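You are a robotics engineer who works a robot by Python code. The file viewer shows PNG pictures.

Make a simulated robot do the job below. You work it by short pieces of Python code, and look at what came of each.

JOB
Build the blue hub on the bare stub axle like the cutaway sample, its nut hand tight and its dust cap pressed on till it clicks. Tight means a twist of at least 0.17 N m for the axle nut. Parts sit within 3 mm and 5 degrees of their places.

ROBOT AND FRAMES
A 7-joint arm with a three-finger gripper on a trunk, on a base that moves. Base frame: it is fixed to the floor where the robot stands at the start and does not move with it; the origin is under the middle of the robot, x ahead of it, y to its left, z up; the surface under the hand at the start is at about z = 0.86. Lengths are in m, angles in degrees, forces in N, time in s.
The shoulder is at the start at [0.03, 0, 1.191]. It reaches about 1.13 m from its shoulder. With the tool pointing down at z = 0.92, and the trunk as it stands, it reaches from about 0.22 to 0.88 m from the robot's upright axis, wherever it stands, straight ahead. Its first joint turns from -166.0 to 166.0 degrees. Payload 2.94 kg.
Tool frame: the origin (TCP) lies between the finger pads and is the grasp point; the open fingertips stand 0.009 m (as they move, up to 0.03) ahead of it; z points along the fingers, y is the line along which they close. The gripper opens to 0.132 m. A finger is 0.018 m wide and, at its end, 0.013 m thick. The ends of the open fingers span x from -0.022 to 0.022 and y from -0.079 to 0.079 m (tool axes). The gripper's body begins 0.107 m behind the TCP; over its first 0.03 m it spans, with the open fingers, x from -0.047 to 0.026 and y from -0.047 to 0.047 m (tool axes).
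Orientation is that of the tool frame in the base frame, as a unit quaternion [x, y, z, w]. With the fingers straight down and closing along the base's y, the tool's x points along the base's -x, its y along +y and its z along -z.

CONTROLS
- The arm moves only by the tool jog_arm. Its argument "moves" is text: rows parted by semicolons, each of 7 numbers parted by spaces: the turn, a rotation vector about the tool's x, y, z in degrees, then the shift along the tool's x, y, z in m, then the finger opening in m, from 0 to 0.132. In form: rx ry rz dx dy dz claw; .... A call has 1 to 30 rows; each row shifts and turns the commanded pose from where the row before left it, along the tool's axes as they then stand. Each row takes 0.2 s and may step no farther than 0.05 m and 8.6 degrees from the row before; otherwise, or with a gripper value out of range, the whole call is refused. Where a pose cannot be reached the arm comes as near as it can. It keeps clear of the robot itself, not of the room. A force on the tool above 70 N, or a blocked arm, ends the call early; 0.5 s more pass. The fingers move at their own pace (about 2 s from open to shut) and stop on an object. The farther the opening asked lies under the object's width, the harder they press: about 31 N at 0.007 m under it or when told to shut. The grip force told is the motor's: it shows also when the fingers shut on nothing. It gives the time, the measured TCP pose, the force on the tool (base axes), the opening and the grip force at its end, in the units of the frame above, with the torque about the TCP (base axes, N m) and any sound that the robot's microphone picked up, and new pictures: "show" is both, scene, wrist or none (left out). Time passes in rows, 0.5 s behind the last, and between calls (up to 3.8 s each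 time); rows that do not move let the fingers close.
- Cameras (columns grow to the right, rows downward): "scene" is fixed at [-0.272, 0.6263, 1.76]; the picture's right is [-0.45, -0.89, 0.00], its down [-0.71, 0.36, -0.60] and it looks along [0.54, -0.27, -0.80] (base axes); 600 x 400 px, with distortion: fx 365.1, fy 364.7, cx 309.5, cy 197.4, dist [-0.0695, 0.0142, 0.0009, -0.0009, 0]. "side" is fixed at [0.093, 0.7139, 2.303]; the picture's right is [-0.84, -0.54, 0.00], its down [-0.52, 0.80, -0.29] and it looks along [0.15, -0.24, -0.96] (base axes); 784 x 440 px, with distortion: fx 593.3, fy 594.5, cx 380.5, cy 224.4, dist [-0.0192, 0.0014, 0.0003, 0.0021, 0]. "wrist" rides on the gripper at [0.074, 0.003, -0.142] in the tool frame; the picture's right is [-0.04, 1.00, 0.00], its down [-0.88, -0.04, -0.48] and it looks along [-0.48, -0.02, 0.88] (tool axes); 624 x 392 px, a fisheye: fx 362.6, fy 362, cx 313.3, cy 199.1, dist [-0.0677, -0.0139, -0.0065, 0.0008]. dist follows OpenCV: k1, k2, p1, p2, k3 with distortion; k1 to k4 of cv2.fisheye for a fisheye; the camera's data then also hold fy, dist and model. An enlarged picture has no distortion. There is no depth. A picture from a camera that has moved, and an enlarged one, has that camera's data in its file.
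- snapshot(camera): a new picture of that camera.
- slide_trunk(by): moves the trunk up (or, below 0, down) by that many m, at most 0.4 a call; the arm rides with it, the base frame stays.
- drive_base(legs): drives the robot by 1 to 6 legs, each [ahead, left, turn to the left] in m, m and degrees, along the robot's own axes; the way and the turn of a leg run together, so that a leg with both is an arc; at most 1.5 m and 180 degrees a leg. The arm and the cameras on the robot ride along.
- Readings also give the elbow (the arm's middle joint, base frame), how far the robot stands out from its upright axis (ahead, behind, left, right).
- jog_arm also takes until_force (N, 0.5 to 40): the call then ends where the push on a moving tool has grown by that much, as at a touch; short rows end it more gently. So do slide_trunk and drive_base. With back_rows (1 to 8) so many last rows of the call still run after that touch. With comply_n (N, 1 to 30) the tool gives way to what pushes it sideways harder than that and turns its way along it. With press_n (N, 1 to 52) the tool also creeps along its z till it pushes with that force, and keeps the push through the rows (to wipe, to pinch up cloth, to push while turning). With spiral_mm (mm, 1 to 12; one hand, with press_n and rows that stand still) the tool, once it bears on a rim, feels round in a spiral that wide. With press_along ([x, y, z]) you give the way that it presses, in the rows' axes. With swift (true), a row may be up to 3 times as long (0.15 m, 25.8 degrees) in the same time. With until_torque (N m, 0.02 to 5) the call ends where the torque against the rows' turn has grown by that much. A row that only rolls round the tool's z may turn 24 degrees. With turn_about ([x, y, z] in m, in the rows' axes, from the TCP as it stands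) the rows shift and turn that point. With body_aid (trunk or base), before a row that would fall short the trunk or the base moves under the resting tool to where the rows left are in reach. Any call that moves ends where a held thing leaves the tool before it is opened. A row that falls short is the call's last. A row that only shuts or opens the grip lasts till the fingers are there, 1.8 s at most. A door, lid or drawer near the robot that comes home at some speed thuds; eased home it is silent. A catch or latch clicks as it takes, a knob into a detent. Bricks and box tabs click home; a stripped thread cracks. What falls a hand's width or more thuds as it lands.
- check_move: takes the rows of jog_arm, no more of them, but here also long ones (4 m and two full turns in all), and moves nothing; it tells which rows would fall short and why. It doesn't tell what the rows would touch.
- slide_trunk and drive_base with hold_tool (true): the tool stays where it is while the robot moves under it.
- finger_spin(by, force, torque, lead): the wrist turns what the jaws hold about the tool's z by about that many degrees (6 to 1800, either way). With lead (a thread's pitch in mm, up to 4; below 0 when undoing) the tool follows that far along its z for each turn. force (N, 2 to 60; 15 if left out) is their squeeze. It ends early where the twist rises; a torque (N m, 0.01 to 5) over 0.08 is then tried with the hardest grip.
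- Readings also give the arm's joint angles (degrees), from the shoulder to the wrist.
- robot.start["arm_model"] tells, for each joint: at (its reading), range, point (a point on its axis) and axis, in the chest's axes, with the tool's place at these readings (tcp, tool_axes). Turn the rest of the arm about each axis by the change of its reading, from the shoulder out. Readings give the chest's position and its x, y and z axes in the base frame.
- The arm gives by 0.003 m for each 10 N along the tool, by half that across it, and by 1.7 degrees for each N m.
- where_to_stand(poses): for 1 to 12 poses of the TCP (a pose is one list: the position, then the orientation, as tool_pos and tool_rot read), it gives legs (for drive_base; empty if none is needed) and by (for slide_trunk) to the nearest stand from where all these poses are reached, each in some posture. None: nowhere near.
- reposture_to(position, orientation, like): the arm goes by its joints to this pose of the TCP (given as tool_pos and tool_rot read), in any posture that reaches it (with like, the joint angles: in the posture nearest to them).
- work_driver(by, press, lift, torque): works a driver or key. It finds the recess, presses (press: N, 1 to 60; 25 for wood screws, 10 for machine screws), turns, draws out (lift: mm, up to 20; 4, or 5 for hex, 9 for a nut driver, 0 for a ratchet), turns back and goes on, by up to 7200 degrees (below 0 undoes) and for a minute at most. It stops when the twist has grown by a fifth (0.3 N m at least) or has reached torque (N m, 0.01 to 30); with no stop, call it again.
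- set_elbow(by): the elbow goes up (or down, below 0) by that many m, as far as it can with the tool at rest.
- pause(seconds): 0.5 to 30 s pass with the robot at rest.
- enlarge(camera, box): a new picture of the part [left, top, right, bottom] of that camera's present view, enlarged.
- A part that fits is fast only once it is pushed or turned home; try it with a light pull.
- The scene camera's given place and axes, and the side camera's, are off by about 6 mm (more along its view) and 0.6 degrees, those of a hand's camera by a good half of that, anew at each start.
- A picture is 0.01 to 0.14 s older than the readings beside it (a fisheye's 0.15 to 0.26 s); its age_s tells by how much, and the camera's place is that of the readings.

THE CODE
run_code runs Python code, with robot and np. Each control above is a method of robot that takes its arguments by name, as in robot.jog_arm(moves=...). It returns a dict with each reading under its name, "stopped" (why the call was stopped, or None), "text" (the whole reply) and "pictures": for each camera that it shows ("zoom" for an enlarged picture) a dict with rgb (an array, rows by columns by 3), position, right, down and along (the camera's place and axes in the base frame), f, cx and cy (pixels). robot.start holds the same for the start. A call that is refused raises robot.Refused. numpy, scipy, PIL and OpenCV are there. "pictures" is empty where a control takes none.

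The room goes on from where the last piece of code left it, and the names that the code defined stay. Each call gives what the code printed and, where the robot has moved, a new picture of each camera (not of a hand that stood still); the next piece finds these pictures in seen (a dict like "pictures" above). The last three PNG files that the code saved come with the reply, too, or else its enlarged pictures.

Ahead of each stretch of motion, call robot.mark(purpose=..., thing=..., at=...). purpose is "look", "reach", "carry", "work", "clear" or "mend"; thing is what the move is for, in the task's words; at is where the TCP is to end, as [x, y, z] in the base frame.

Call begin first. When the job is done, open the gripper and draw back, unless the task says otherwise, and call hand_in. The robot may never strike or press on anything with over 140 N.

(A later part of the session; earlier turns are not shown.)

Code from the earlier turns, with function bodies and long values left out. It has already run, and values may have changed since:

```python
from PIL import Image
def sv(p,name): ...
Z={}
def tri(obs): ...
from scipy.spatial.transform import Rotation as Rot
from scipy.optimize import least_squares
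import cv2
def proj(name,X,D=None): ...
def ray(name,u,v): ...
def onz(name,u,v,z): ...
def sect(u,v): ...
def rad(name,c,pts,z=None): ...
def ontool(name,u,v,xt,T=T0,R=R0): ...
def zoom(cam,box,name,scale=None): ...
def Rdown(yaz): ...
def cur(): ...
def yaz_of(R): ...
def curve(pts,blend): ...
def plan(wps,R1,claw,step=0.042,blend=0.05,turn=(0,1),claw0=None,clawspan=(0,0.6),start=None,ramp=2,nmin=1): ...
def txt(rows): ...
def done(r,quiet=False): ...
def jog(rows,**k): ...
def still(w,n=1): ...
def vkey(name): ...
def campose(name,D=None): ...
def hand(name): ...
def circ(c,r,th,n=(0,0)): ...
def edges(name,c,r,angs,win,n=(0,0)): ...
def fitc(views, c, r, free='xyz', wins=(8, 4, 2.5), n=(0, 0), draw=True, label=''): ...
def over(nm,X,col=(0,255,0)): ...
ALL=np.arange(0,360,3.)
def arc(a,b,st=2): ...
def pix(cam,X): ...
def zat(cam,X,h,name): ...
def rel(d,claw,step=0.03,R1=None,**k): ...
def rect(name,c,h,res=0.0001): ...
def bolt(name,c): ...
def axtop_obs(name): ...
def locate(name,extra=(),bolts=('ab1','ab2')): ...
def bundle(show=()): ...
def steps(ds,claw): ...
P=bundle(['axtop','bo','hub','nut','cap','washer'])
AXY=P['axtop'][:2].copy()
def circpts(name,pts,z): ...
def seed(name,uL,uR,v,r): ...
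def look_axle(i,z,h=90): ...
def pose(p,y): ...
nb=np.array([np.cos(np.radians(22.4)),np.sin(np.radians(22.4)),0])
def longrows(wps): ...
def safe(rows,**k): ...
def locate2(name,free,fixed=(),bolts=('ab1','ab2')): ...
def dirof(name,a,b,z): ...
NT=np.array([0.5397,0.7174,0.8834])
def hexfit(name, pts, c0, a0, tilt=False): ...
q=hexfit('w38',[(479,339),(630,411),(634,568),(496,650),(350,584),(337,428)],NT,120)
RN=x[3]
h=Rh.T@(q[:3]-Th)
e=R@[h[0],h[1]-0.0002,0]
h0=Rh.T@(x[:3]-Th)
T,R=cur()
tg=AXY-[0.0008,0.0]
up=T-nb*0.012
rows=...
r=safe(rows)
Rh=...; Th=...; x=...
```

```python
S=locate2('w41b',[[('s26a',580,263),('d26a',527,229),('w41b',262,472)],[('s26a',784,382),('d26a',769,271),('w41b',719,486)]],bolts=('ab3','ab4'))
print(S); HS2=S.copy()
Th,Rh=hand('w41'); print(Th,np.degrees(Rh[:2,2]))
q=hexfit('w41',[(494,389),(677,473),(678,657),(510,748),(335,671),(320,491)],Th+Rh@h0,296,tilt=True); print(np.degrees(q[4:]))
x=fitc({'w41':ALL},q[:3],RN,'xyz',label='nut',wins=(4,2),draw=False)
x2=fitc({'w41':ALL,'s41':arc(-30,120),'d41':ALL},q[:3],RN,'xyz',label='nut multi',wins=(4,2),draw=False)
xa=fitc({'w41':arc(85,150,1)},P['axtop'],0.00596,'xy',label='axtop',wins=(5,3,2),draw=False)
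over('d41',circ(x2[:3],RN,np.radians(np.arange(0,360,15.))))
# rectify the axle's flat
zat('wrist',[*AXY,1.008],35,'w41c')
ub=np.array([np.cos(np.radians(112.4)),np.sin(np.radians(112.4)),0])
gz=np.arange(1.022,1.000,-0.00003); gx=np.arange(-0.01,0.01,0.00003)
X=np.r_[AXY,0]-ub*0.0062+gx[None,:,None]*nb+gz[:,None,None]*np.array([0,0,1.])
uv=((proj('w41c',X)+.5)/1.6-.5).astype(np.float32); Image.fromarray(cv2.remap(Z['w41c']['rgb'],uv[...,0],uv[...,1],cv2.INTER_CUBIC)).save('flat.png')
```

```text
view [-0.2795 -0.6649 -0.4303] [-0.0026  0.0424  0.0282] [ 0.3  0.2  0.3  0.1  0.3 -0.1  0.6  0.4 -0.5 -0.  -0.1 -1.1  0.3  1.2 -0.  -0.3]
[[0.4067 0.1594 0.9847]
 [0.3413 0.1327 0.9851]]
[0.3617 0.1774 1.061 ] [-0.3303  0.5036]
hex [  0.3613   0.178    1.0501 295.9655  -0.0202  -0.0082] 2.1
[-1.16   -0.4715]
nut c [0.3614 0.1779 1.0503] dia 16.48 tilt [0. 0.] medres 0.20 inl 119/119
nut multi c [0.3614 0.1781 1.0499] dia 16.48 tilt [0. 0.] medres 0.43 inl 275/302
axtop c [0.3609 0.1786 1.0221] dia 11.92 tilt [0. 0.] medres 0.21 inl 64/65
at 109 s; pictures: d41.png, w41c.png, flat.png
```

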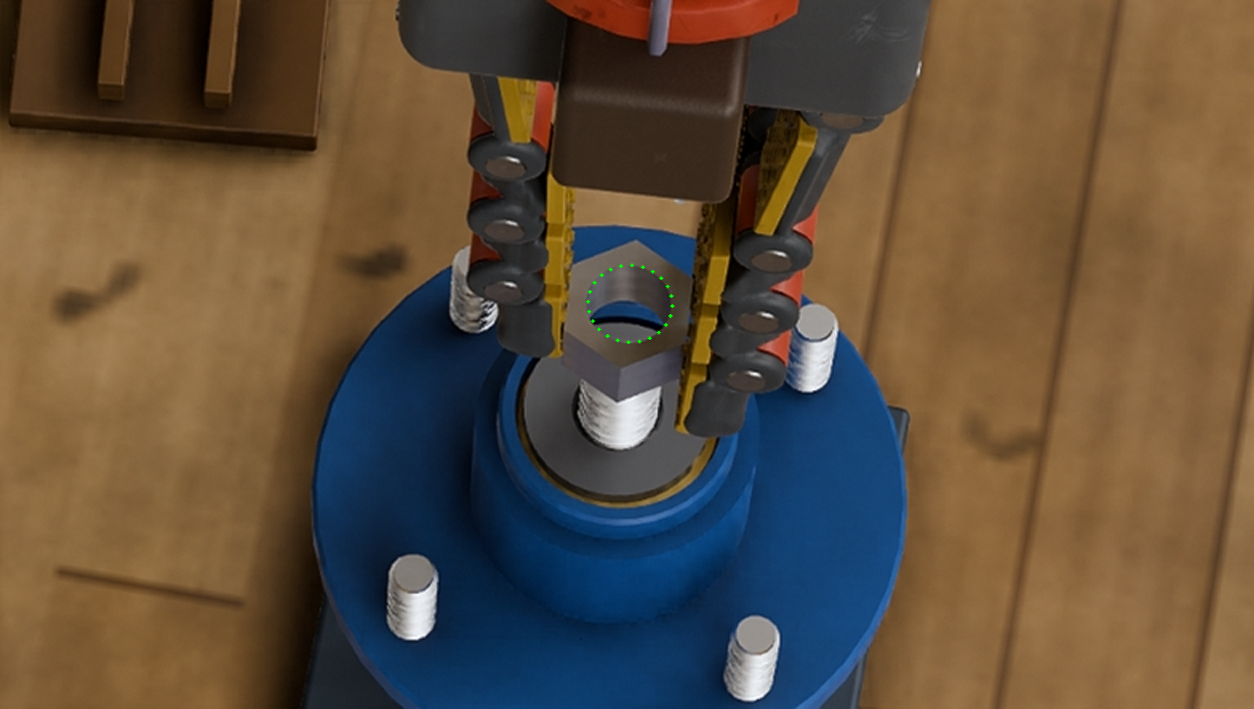

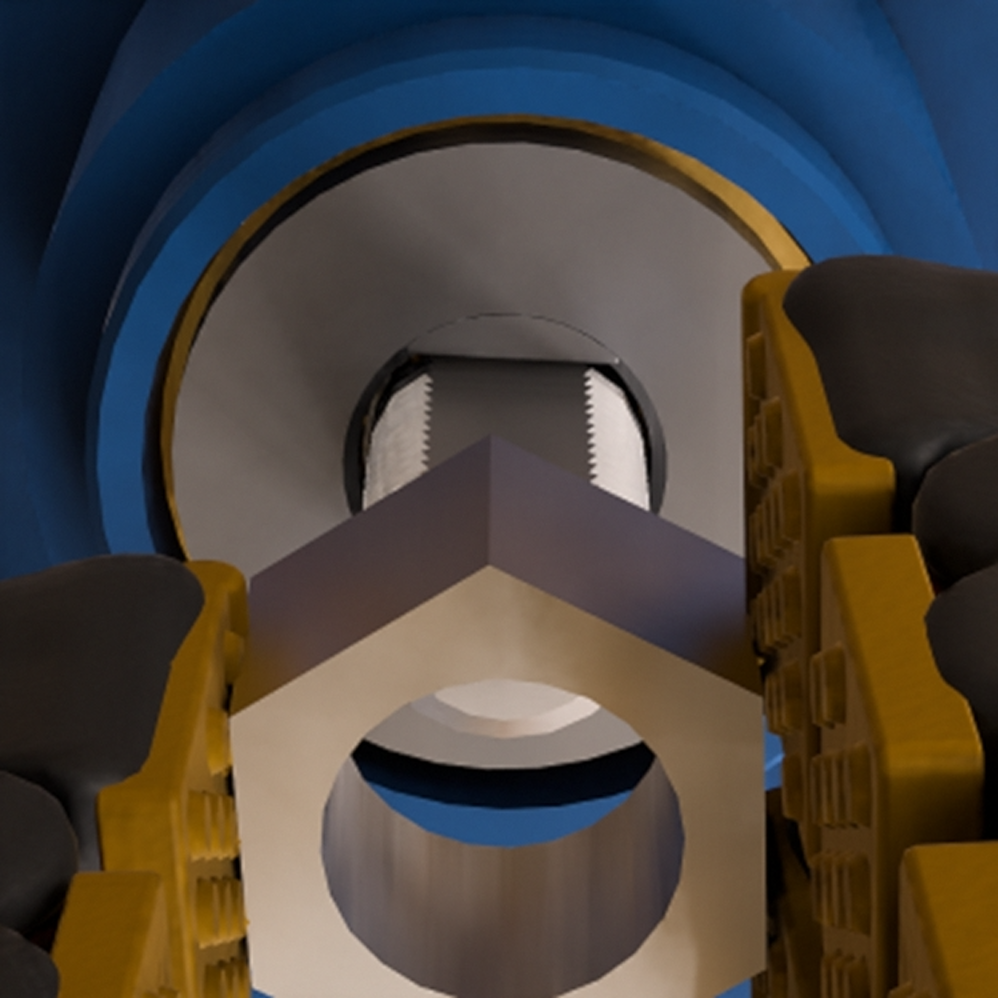

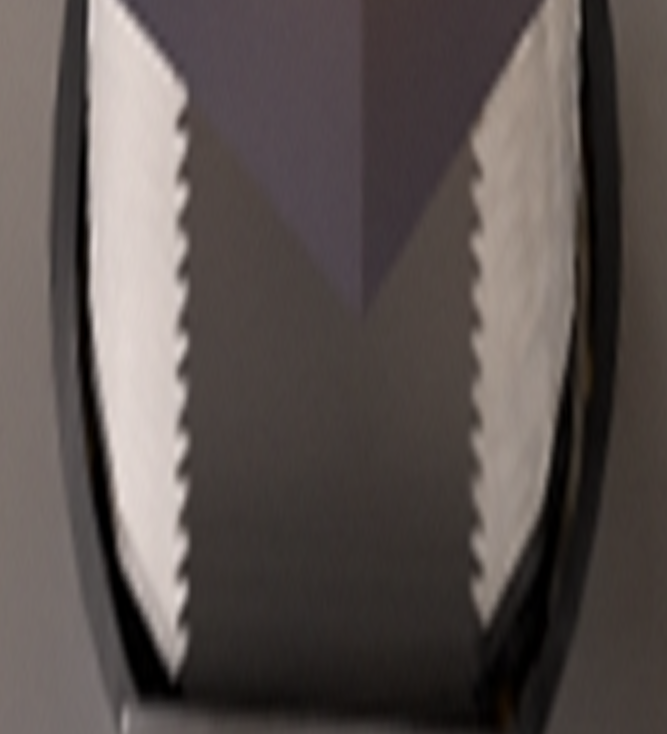

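```python
T,R=cur()
rows=steps([[-0.0004,0.0005,-0.004],[0,0,-0.004],[0,0,-0.003]]+[[0,0,-0.002]]*12,0.016)
rows[0][:3]=np.degrees(Rot.from_matrix(R.T@Rdown(206.2)).as_rotvec())
r=jog(rows,until_force=5)
zat('side',[*AXY,1.03],30,'d42'); zoom('wrist',[205,0,425,220],'w42b'); zat('scene',[*AXY,1.03],28,'s42'); zat('wrist',[*AXY,1.03],70,'w42')
locate('w42b',bolts=('ab3','ab4'))
Th,Rh=hand('w42')
x=fitc({'w42':ALL},Th+Rh@h0,RN,'xyz',label='nut',wins=(8,4,2),draw=False); print(Rh.T@(x[:3]-Th),Th)
x2=fitc({'w42':ALL,'s42':arc(-30,120),'d42':ALL},x[:3],RN,'xyz',label='nut multi',wins=(6,4,2),draw=False)
```

```text
time_s: 112.1
tool_pos: [0.3603, 0.176, 1.0334]
tool_rot: [0.849, -0.528, 0.001, 0.001]
wrist_force: [0.2, -2.4, -0.6]
moment: [-0.03, 0.03, 0.02]
gripper_width: 0.0241
grip_force: 29.5
joint angles: [0.7, -7.1, 35.0, 111.5, 0.0, 40.3, -117.0]
elbow: [0.0581, 0.1801, 1.5884]
joints allow a turn about the tool's z of: [290.0, -50.0]
trunk travel left (down, up): [-0.254, 0.286]
robot x, y, heading: [-0.0849, 0.1823, 0.3]
stands out: [0.501, 0.299, 0.305, 0.27]
chest position: [-0.084, 0.1821, 1.1898]
chest axes: [[1.0, -0.0001, -0.0032], [0.0001, 1.0, -0.0006], [0.0032, 0.0006, 1.0]]
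stopped in row 12: the force on the tool changed by as much as was asked; the commanded pose now lies on the row's line, as far along as the tool got
yaz -153.76 tilt [ 0.0368 -0.1579]
ab3 area 131.7 [-5.5 -3.3]
ab4 area 131.9 [-6.1 -3.1]
view [-0.8146 -0.3624 -0.2078] [ 0.0281 -0.0461 -0.0342] [-0.1 -0.1 -0.1  0.1]
nut c [0.3607 0.1784 1.024 ] dia 16.48 tilt [0. 0.] medres 0.23 inl 116/120
[-0.0003  0.0001  0.0109] [0.3609 0.178  1.0349]
nut multi c [0.3607 0.1784 1.0238] dia 16.48 tilt [0. 0.] medres 0.53 inl 239/290
at 112 s; pictures: scene, wrist, side, w42b.png, s42.png, w42.png
```

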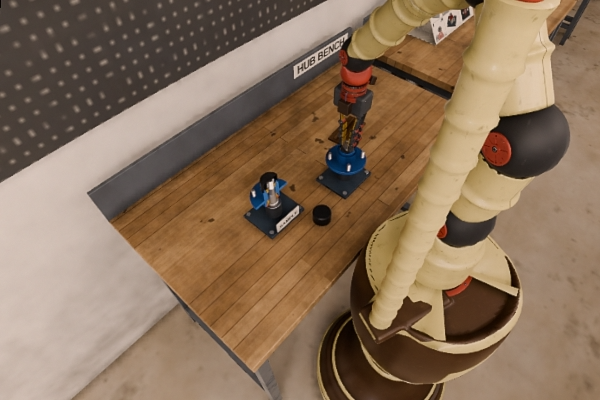

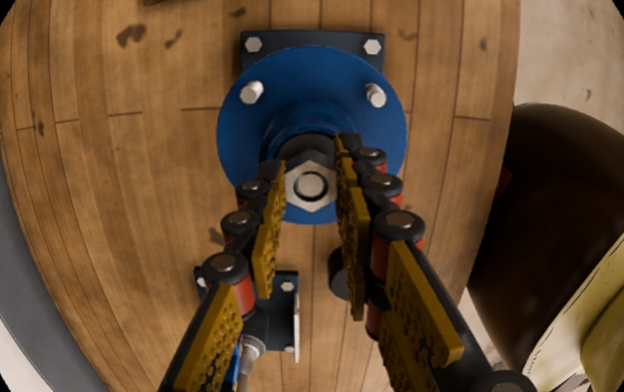

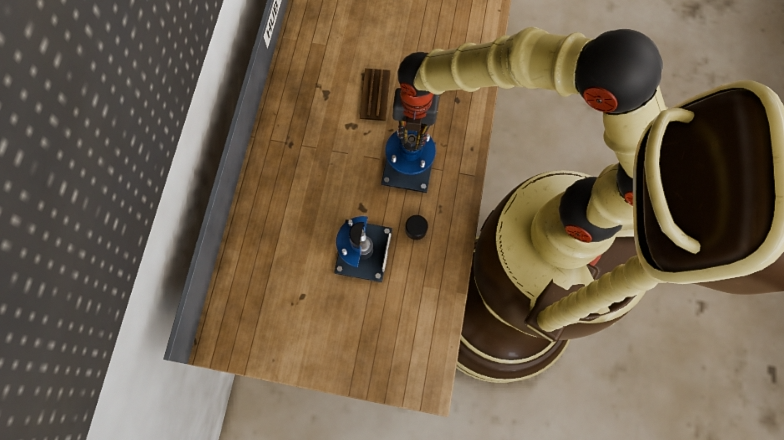

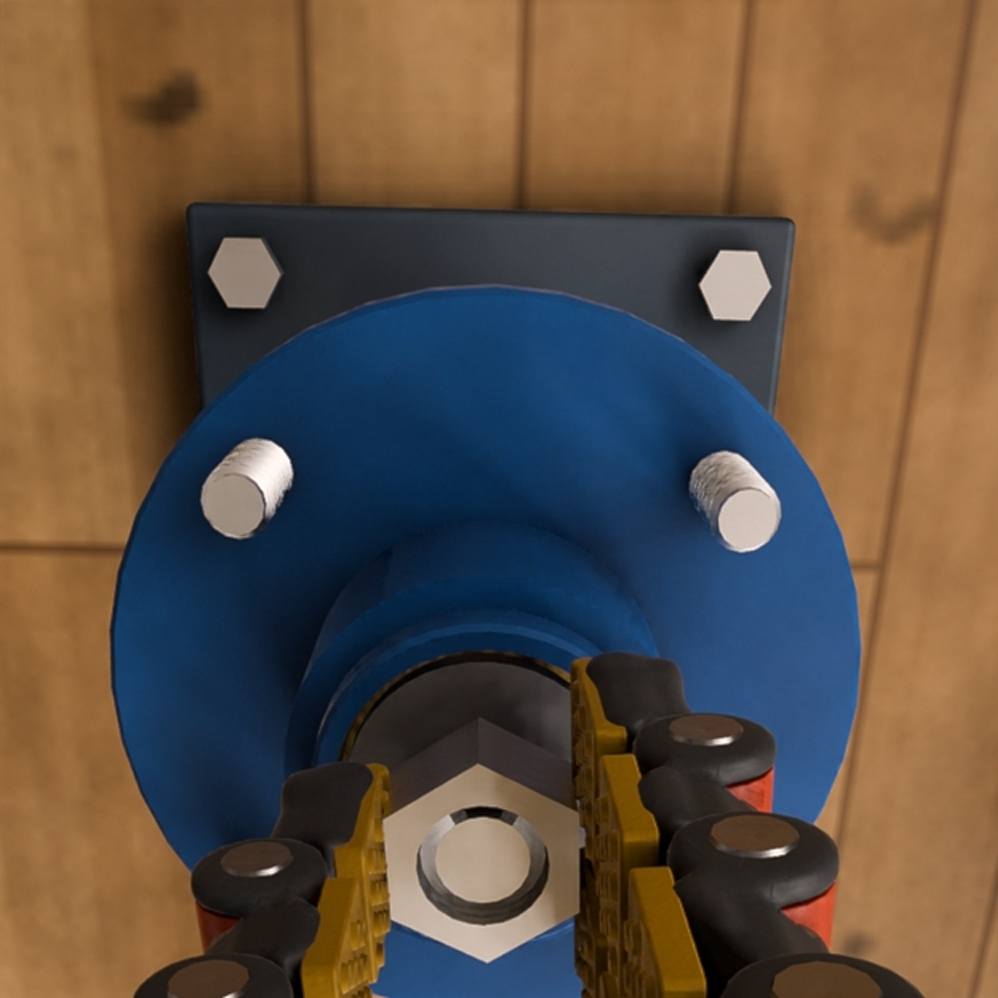

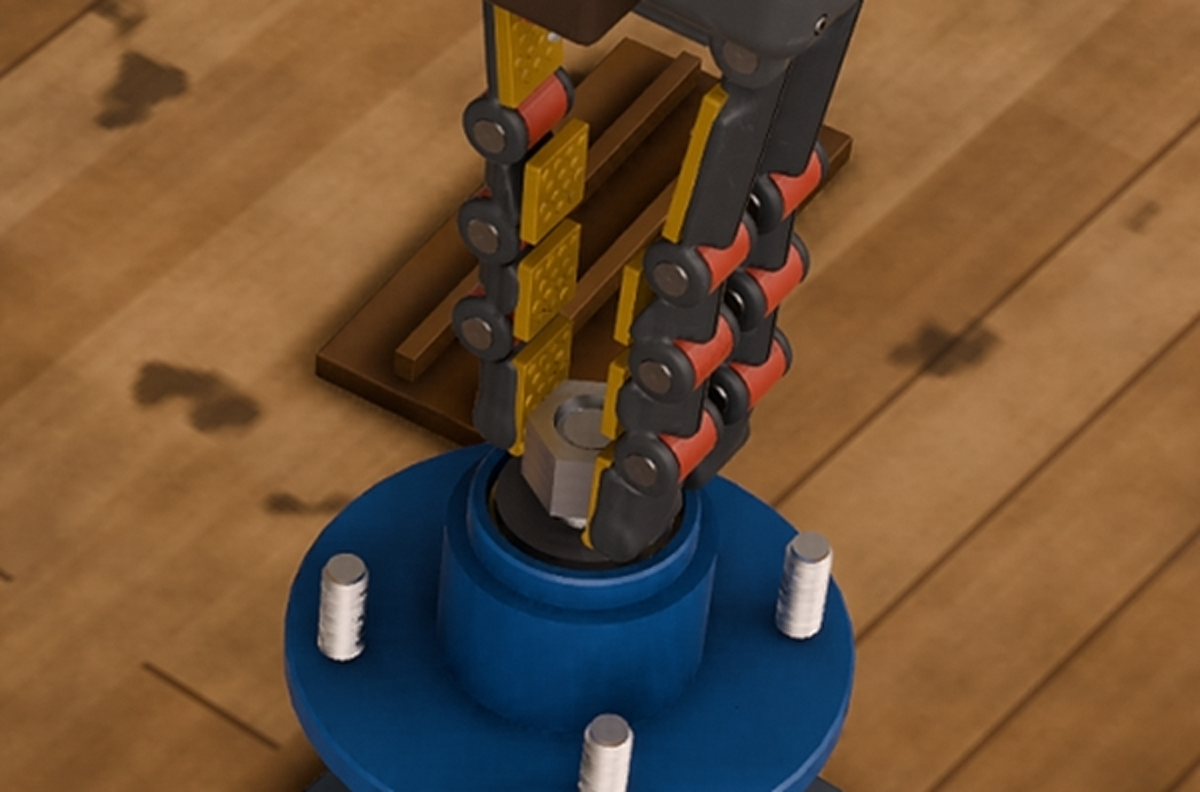

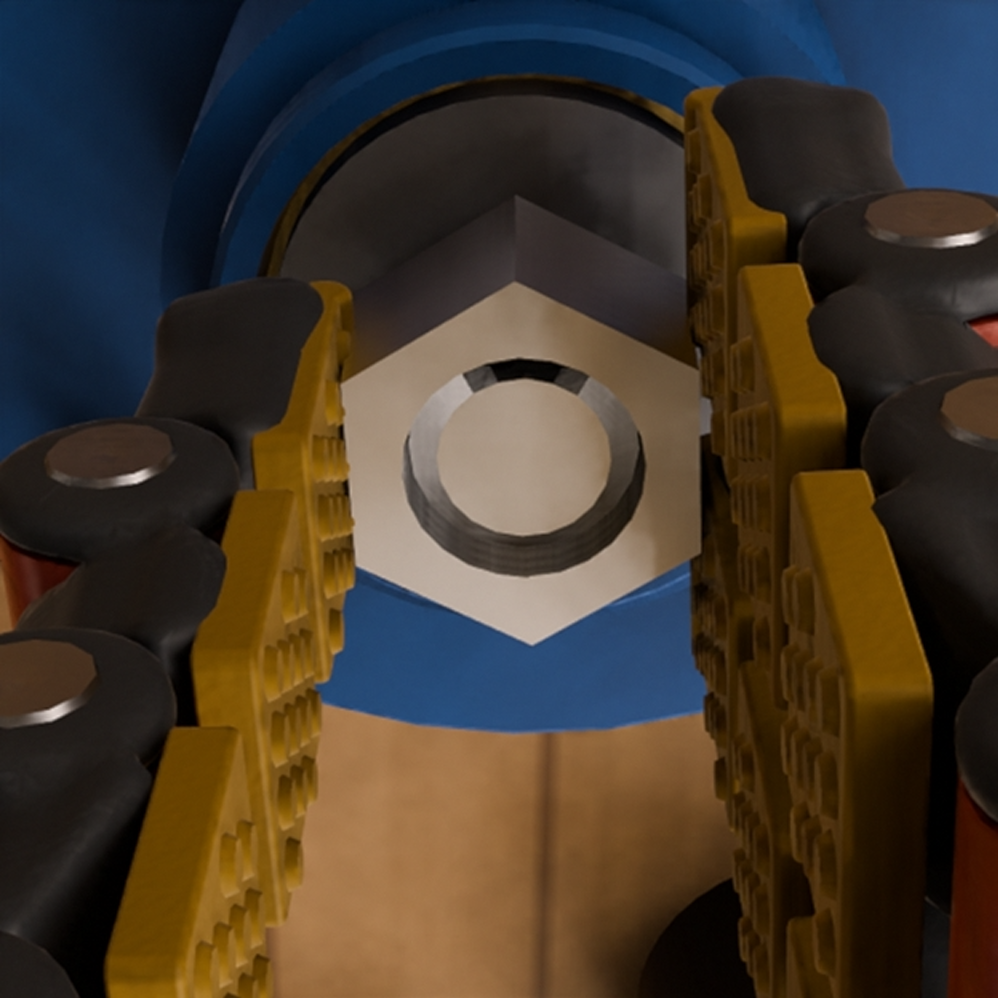

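```python
robot.mark(purpose='work',thing='axle nut',at=[*AXY,1.028])
r=done(robot.finger_spin(by=1800,force=15,torque=0.3,lead=1.5))
zat('side',[*AXY,1.02],30,'d43'); zat('scene',[*AXY,1.02],28,'s43'); zat('wrist',[*AXY,1.02],70,'w43')
```

```text
time_s: 175.3
tool_pos: [0.3604, 0.1785, 1.0281]
tool_rot: [0.206, 0.978, -0.003, 0.003]
wrist_force: [0.5, 0.0, 0.6]
mean force: [0.34, -0.61, -0.68]
moment: [0.03, 0.0, 0.01]
gripper_width: 0.0375
grip_force: 0.1
joint angles: [0.3, -6.2, 34.3, 112.3, -0.7, 39.2, 24.1]
elbow: [0.0613, 0.1831, 1.5875]
trunk travel left (down, up): [-0.254, 0.286]
robot x, y, heading: [-0.0849, 0.1823, 0.3]
stands out: [0.5, 0.299, 0.305, 0.27]
chest position: [-0.0842, 0.1826, 1.1898]
chest axes: [[1.0, -0.0001, -0.0031], [0.0001, 1.0, -0.001], [0.0031, 0.001, 1.0]]
fingers rolled: 1457.0
strokes: 10
stopped: the twist at the wrist rose to the torque asked for
yaz 66.21 tilt [ 0.2657 -0.4075]
at 175 s; pictures: scene, wrist, side, d43.png, s43.png, w43.png
```

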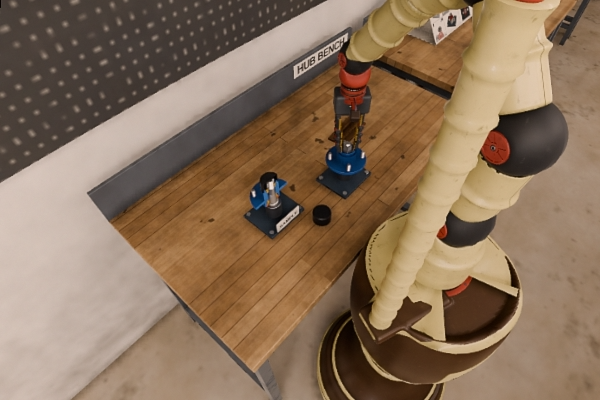

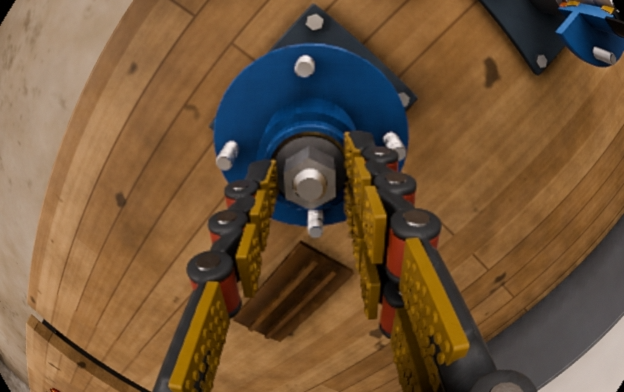

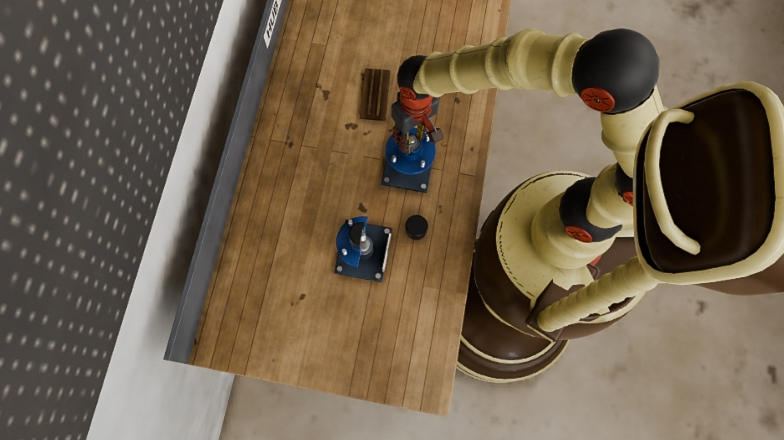

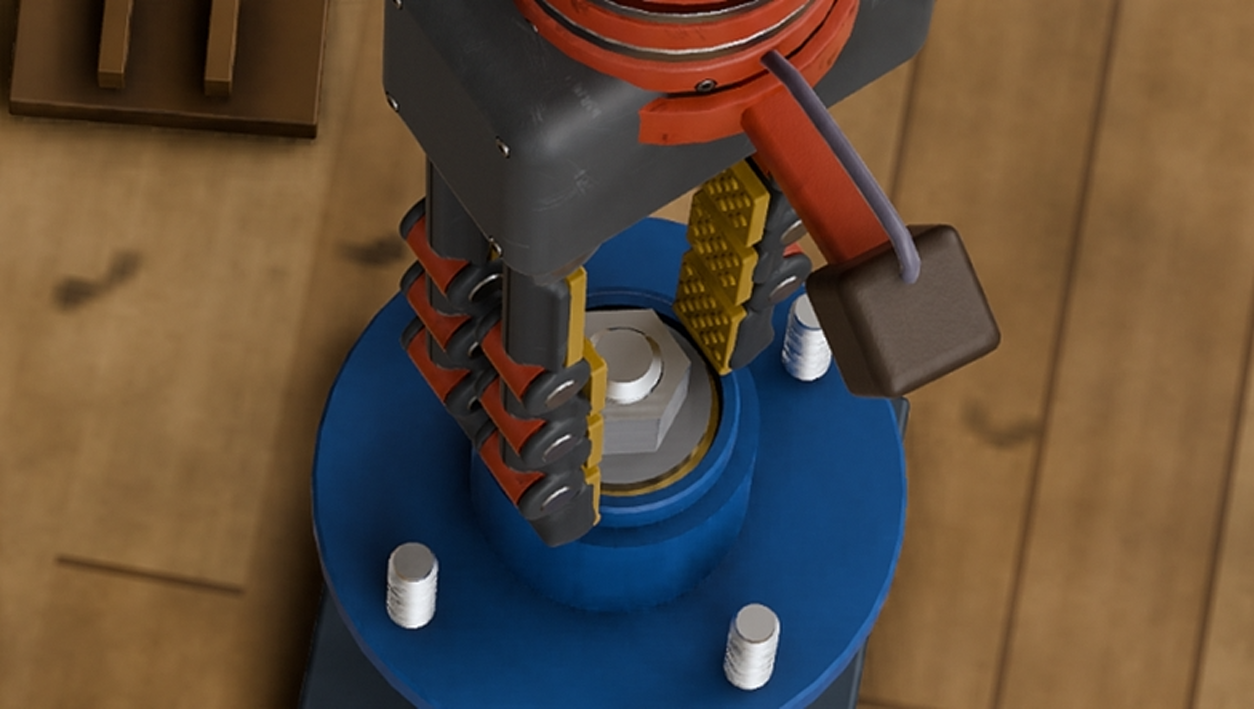

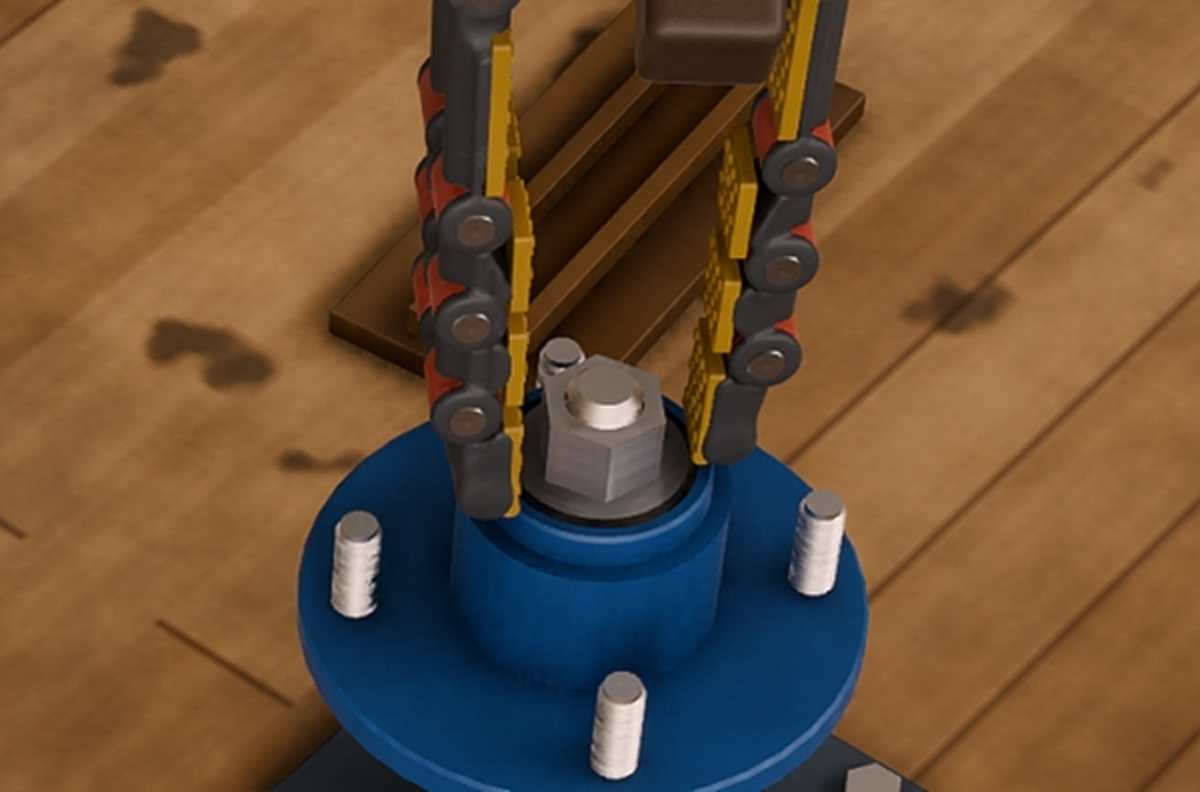

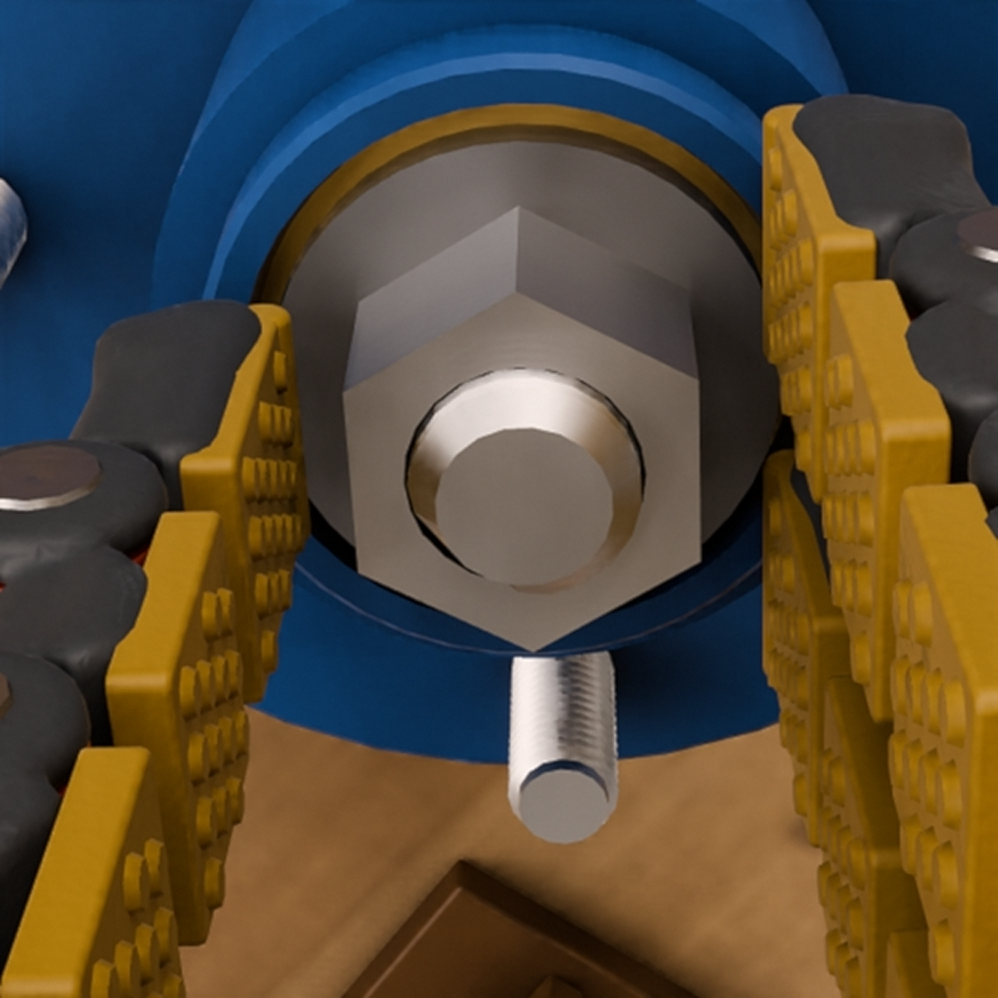

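```python
print('nut top corner',tri([('s43',611,447),('d43',660,418),('w43',517,292)]),'bottom',tri([('s43',607,501),('d43',658,452),('w43',519,207)]))
q=hexfit('w43',[(517,292),(700,379),(701,563),(533,654),(358,574),(343,393)],[*AXY,1.018],156)
CP=P['cap']; sg=tri([('s_cap',285,260),('d_cap',318,428)]); print('sign',sg,(sg[0]-CP)@nb,(sg[0]-CP)@ub)
assert abs(q[2]-1.018)<0.002
zat('side',CP,25,'d44'); xc=fitc({'d44':arc(200,390)},CP-[0,0,.003],0.02775,'xy',label='cap',wins=(8,4,2),draw=False); assert np.linalg.norm(xc[:2]-CP[:2])<0.003
T,R=cur()
rows=plan([[T[0],T[1],1.072],[CP[0]-0.001,CP[1],1.06],[CP[0]-0.001,CP[1],0.952]],Rdown(92),0.074,blend=[0.025,0.06],step=0.036,turn=(0.12,0.9))
robot.mark(purpose='reach',thing='dust cap',at=[CP[0],CP[1],0.902])
r=safe(rows)
zat('scene',CP+[0,0,0.02],36,'s44'); zat('wrist',CP,100,'w44')
Th,Rh=hand('w44'); print(Th,proj('w44',CP))
```

```text
nut top corner (array([0.3479, 0.1852, 1.019 ]), [np.float64(0.5), np.float64(0.4), np.float64(0.7)]) bottom (array([0.3474, 0.1851, 1.0038]), [np.float64(0.8), np.float64(0.2), np.float64(0.8)])
hex [  0.3609   0.18     1.0182 155.9826] 2.1
sign (array([0.2936, 0.3729, 0.9141]), [np.float64(0.0), np.float64(0.0)]) 0.06053724833796214 0.03626549959283625
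cap c [0.2512 0.3165 0.8998] dia 55.50 tilt [0. 0.] medres 0.12 inl 95/95
time_s: 178.0
tool_pos: [0.25, 0.3153, 0.9522]
tool_rot: [-0.019, 1.0, 0.0, 0.0]
wrist_force: [0.4, -0.2, -0.4]
moment: [0.02, 0.03, -0.01]
gripper_width: 0.0747
grip_force: 0.1
joint angles: [-23.2, -9.9, 42.4, 122.0, 0.3, 25.4, 20.9]
elbow: [0.0491, 0.2266, 1.5751]
joints allow a turn about the tool's z of: [150.0, -190.0]
trunk travel left (down, up): [-0.254, 0.286]
robot x, y, heading: [-0.0849, 0.1822, 0.3]
stands out: [0.402, 0.299, 0.307, 0.27]
chest position: [-0.0843, 0.1844, 1.1884]
chest axes: [[1.0, -0.0001, -0.0025], [0.0001, 1.0, -0.0018], [0.0025, 0.0018, 1.0]]
yaz 92.18 tilt [0. 0.]
[0.2511 0.3158 0.9538] [500.1385 527.2766]
at 178 s; pictures: scene, wrist, side, d44.png, s44.png, w44.png
```

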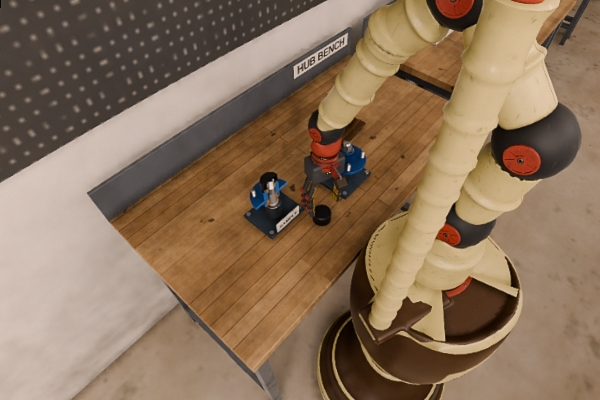

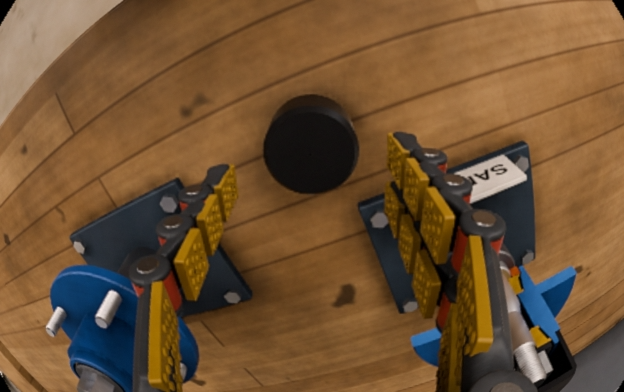

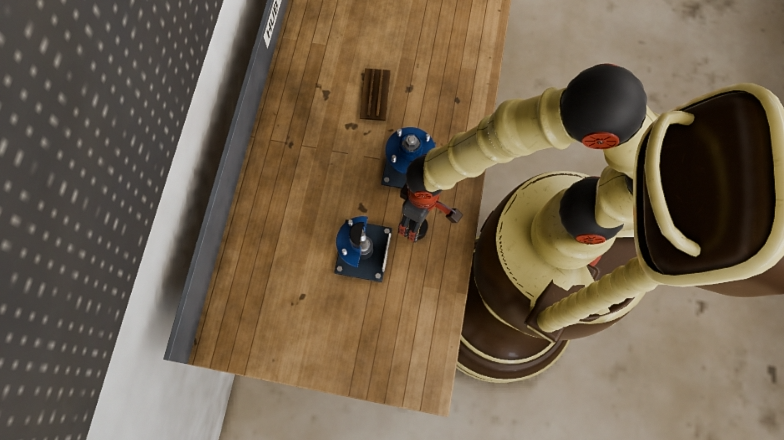

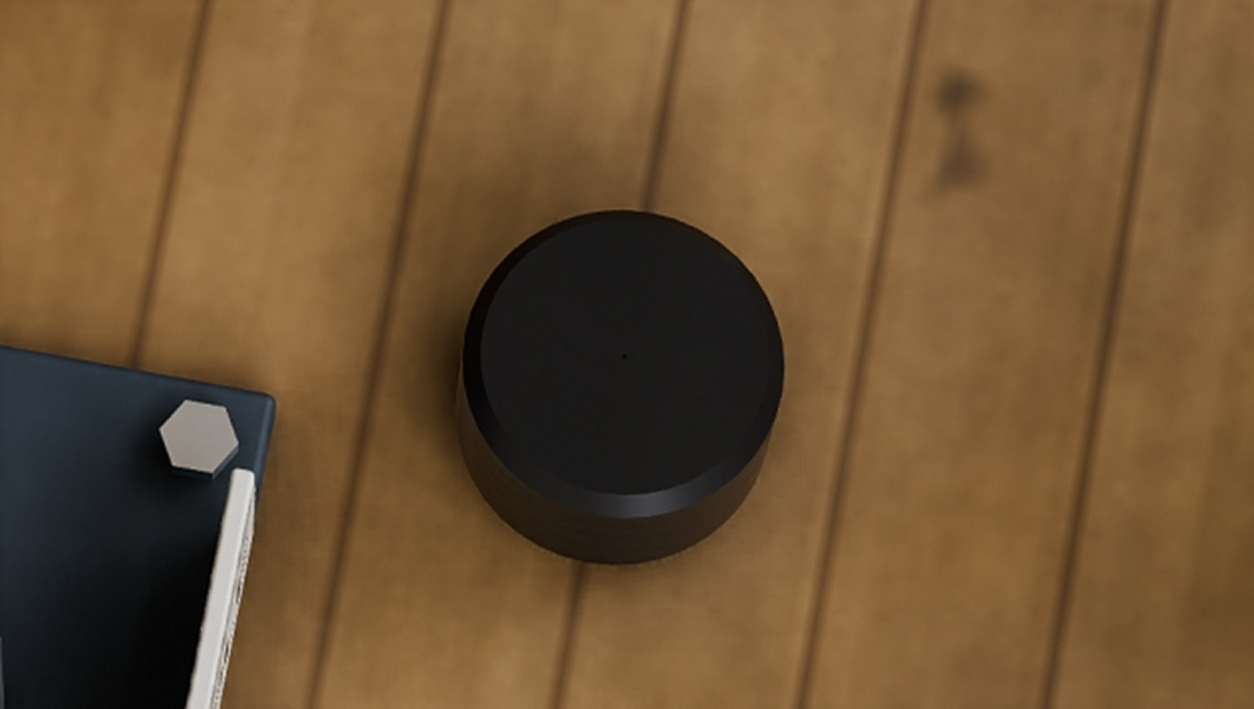

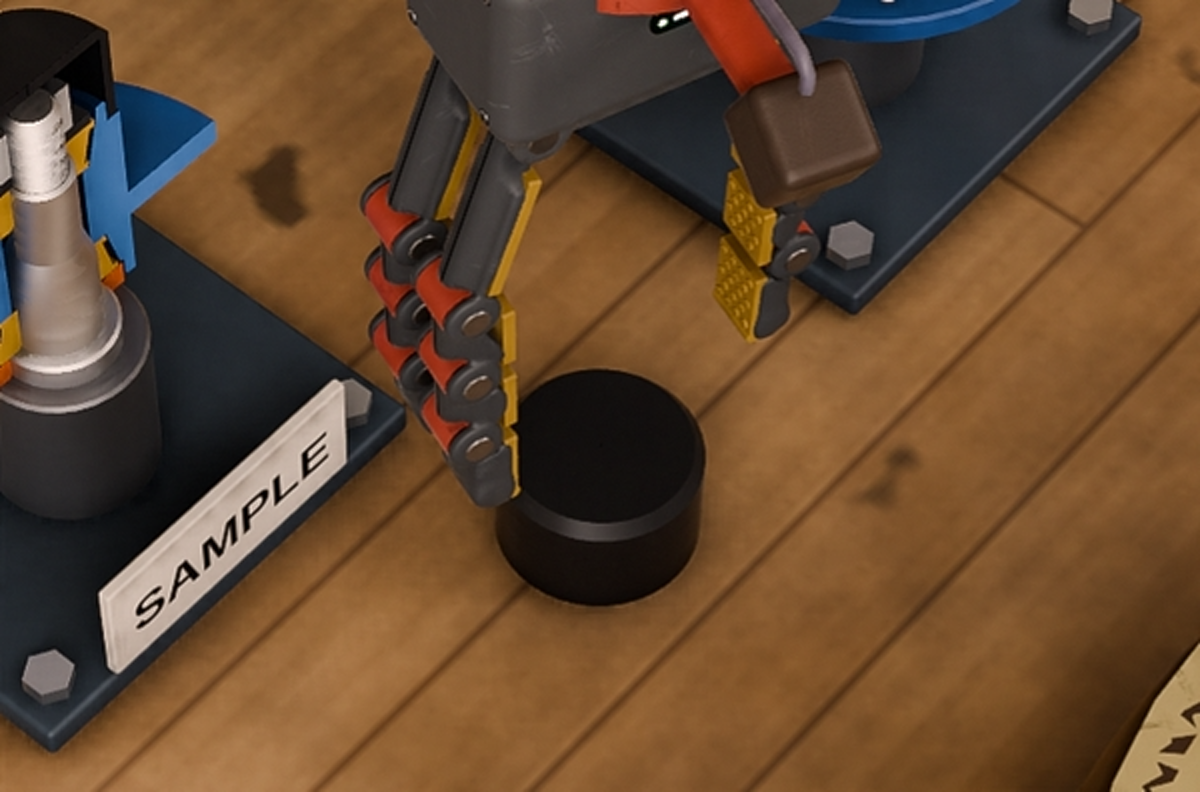

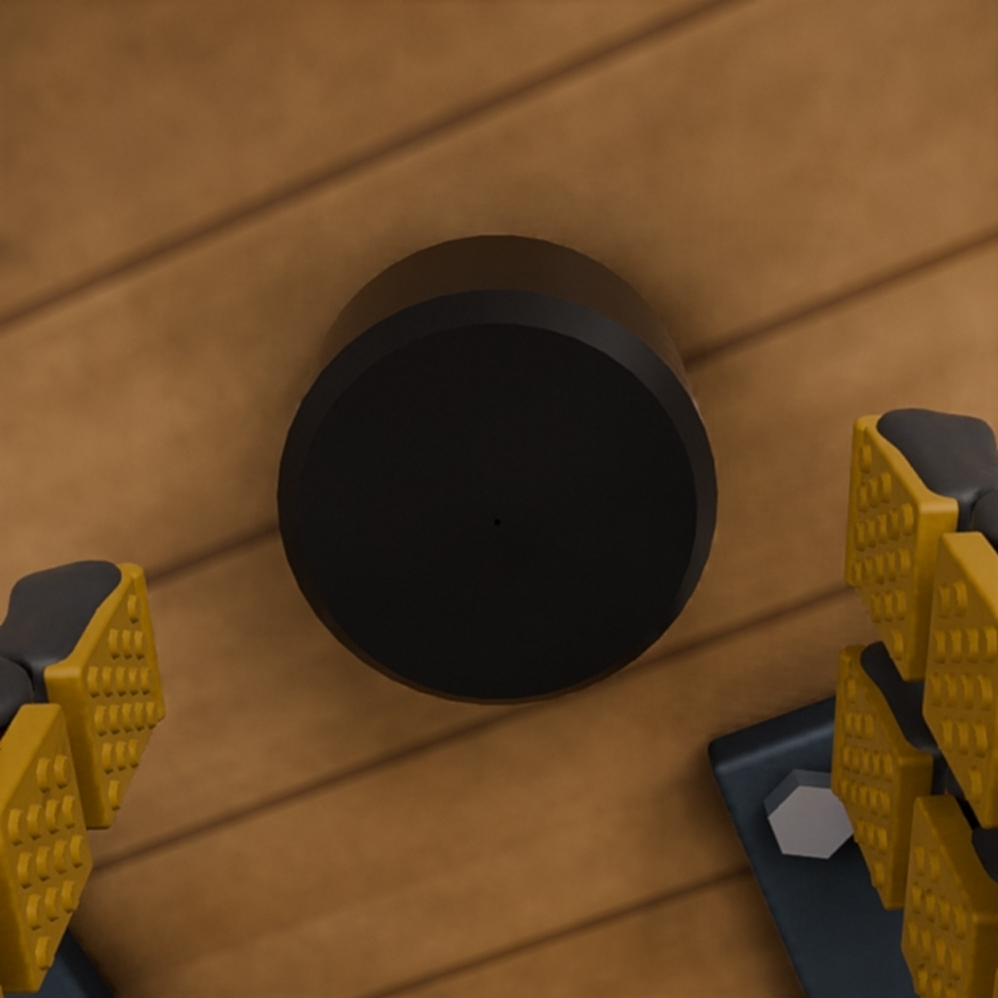

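```python
X,e=tri([('w44',497,522),('s_cap',600,336),('d_cap',635.5,331)]); c=onz('w44',497,522,CP[2]); h=Rh.T@(c-Th); print(X,e,h)
x=fitc({'w44':ALL},c-[0,0,.003],0.02775,'xyz',label='cap rim',wins=(6,4,2),draw=False); print(Rh.T@(x[:3]-Th))
T,R=cur()
r=safe(plan([T+R@[h[0],h[1]-0.0003,h[2]]],R,0.074,step=0.018)+still(0.044,2))
zat('wrist',CP,100,'w45'); zat('scene',CP+[0,0,.005],28,'s45')
Th,Rh=hand('w45')
x=fitc({'w45':ALL},Th+Rh@[0,0.0003,0.003],0.02775,'xyz',label='cap rim',wins=(12,6,4,2)); h0=Rh.T@(x[:3]-Th); print(h0,Th)
```

```text
[0.2515 0.3161 0.9021] [np.float64(0.4), np.float64(0.4), np.float64(0.1)] [0.0005 0.0001 0.051 ]
cap rim c [0.2501 0.3159 0.9004] dia 55.50 tilt [0. 0.] medres 0.18 inl 120/120
[0.0012 0.0001 0.0535]
time_s: 180.6
tool_pos: [0.25, 0.3148, 0.9008]
tool_rot: [-0.019, 1.0, -0.001, -0.001]
wrist_force: [1.1, 0.2, 0.7]
mean force: [-0.23, 0.08, -0.13]
moment: [-0.03, 0.0, 0.0]
gripper_width: 0.0553
grip_force: 30.8
joint angles: [-23.2, -4.6, 47.1, 119.4, 0.2, 18.0, 21.0]
elbow: [0.0916, 0.2443, 1.552]
joints allow a turn about the tool's z of: [150.0, -190.0]
trunk travel left (down, up): [-0.254, 0.286]
robot x, y, heading: [-0.0849, 0.1822, 0.3]
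stands out: [0.399, 0.299, 0.307, 0.27]
chest position: [-0.084, 0.1845, 1.1884]
chest axes: [[1.0, -0.0001, -0.0027], [0.0001, 1.0, -0.0019], [0.0027, 0.0019, 1.0]]
yaz 92.18 tilt [-0.1124 -0.1167]
cap rim c [0.2505 0.3169 0.9   ] dia 55.50 tilt [0. 0.] medres 0.22 inl 97/108
[-0.0001  0.0003  0.0027] [0.2504 0.3166 0.9027]
at 181 s; pictures: scene, wrist, side, s45.png, w45.png
```

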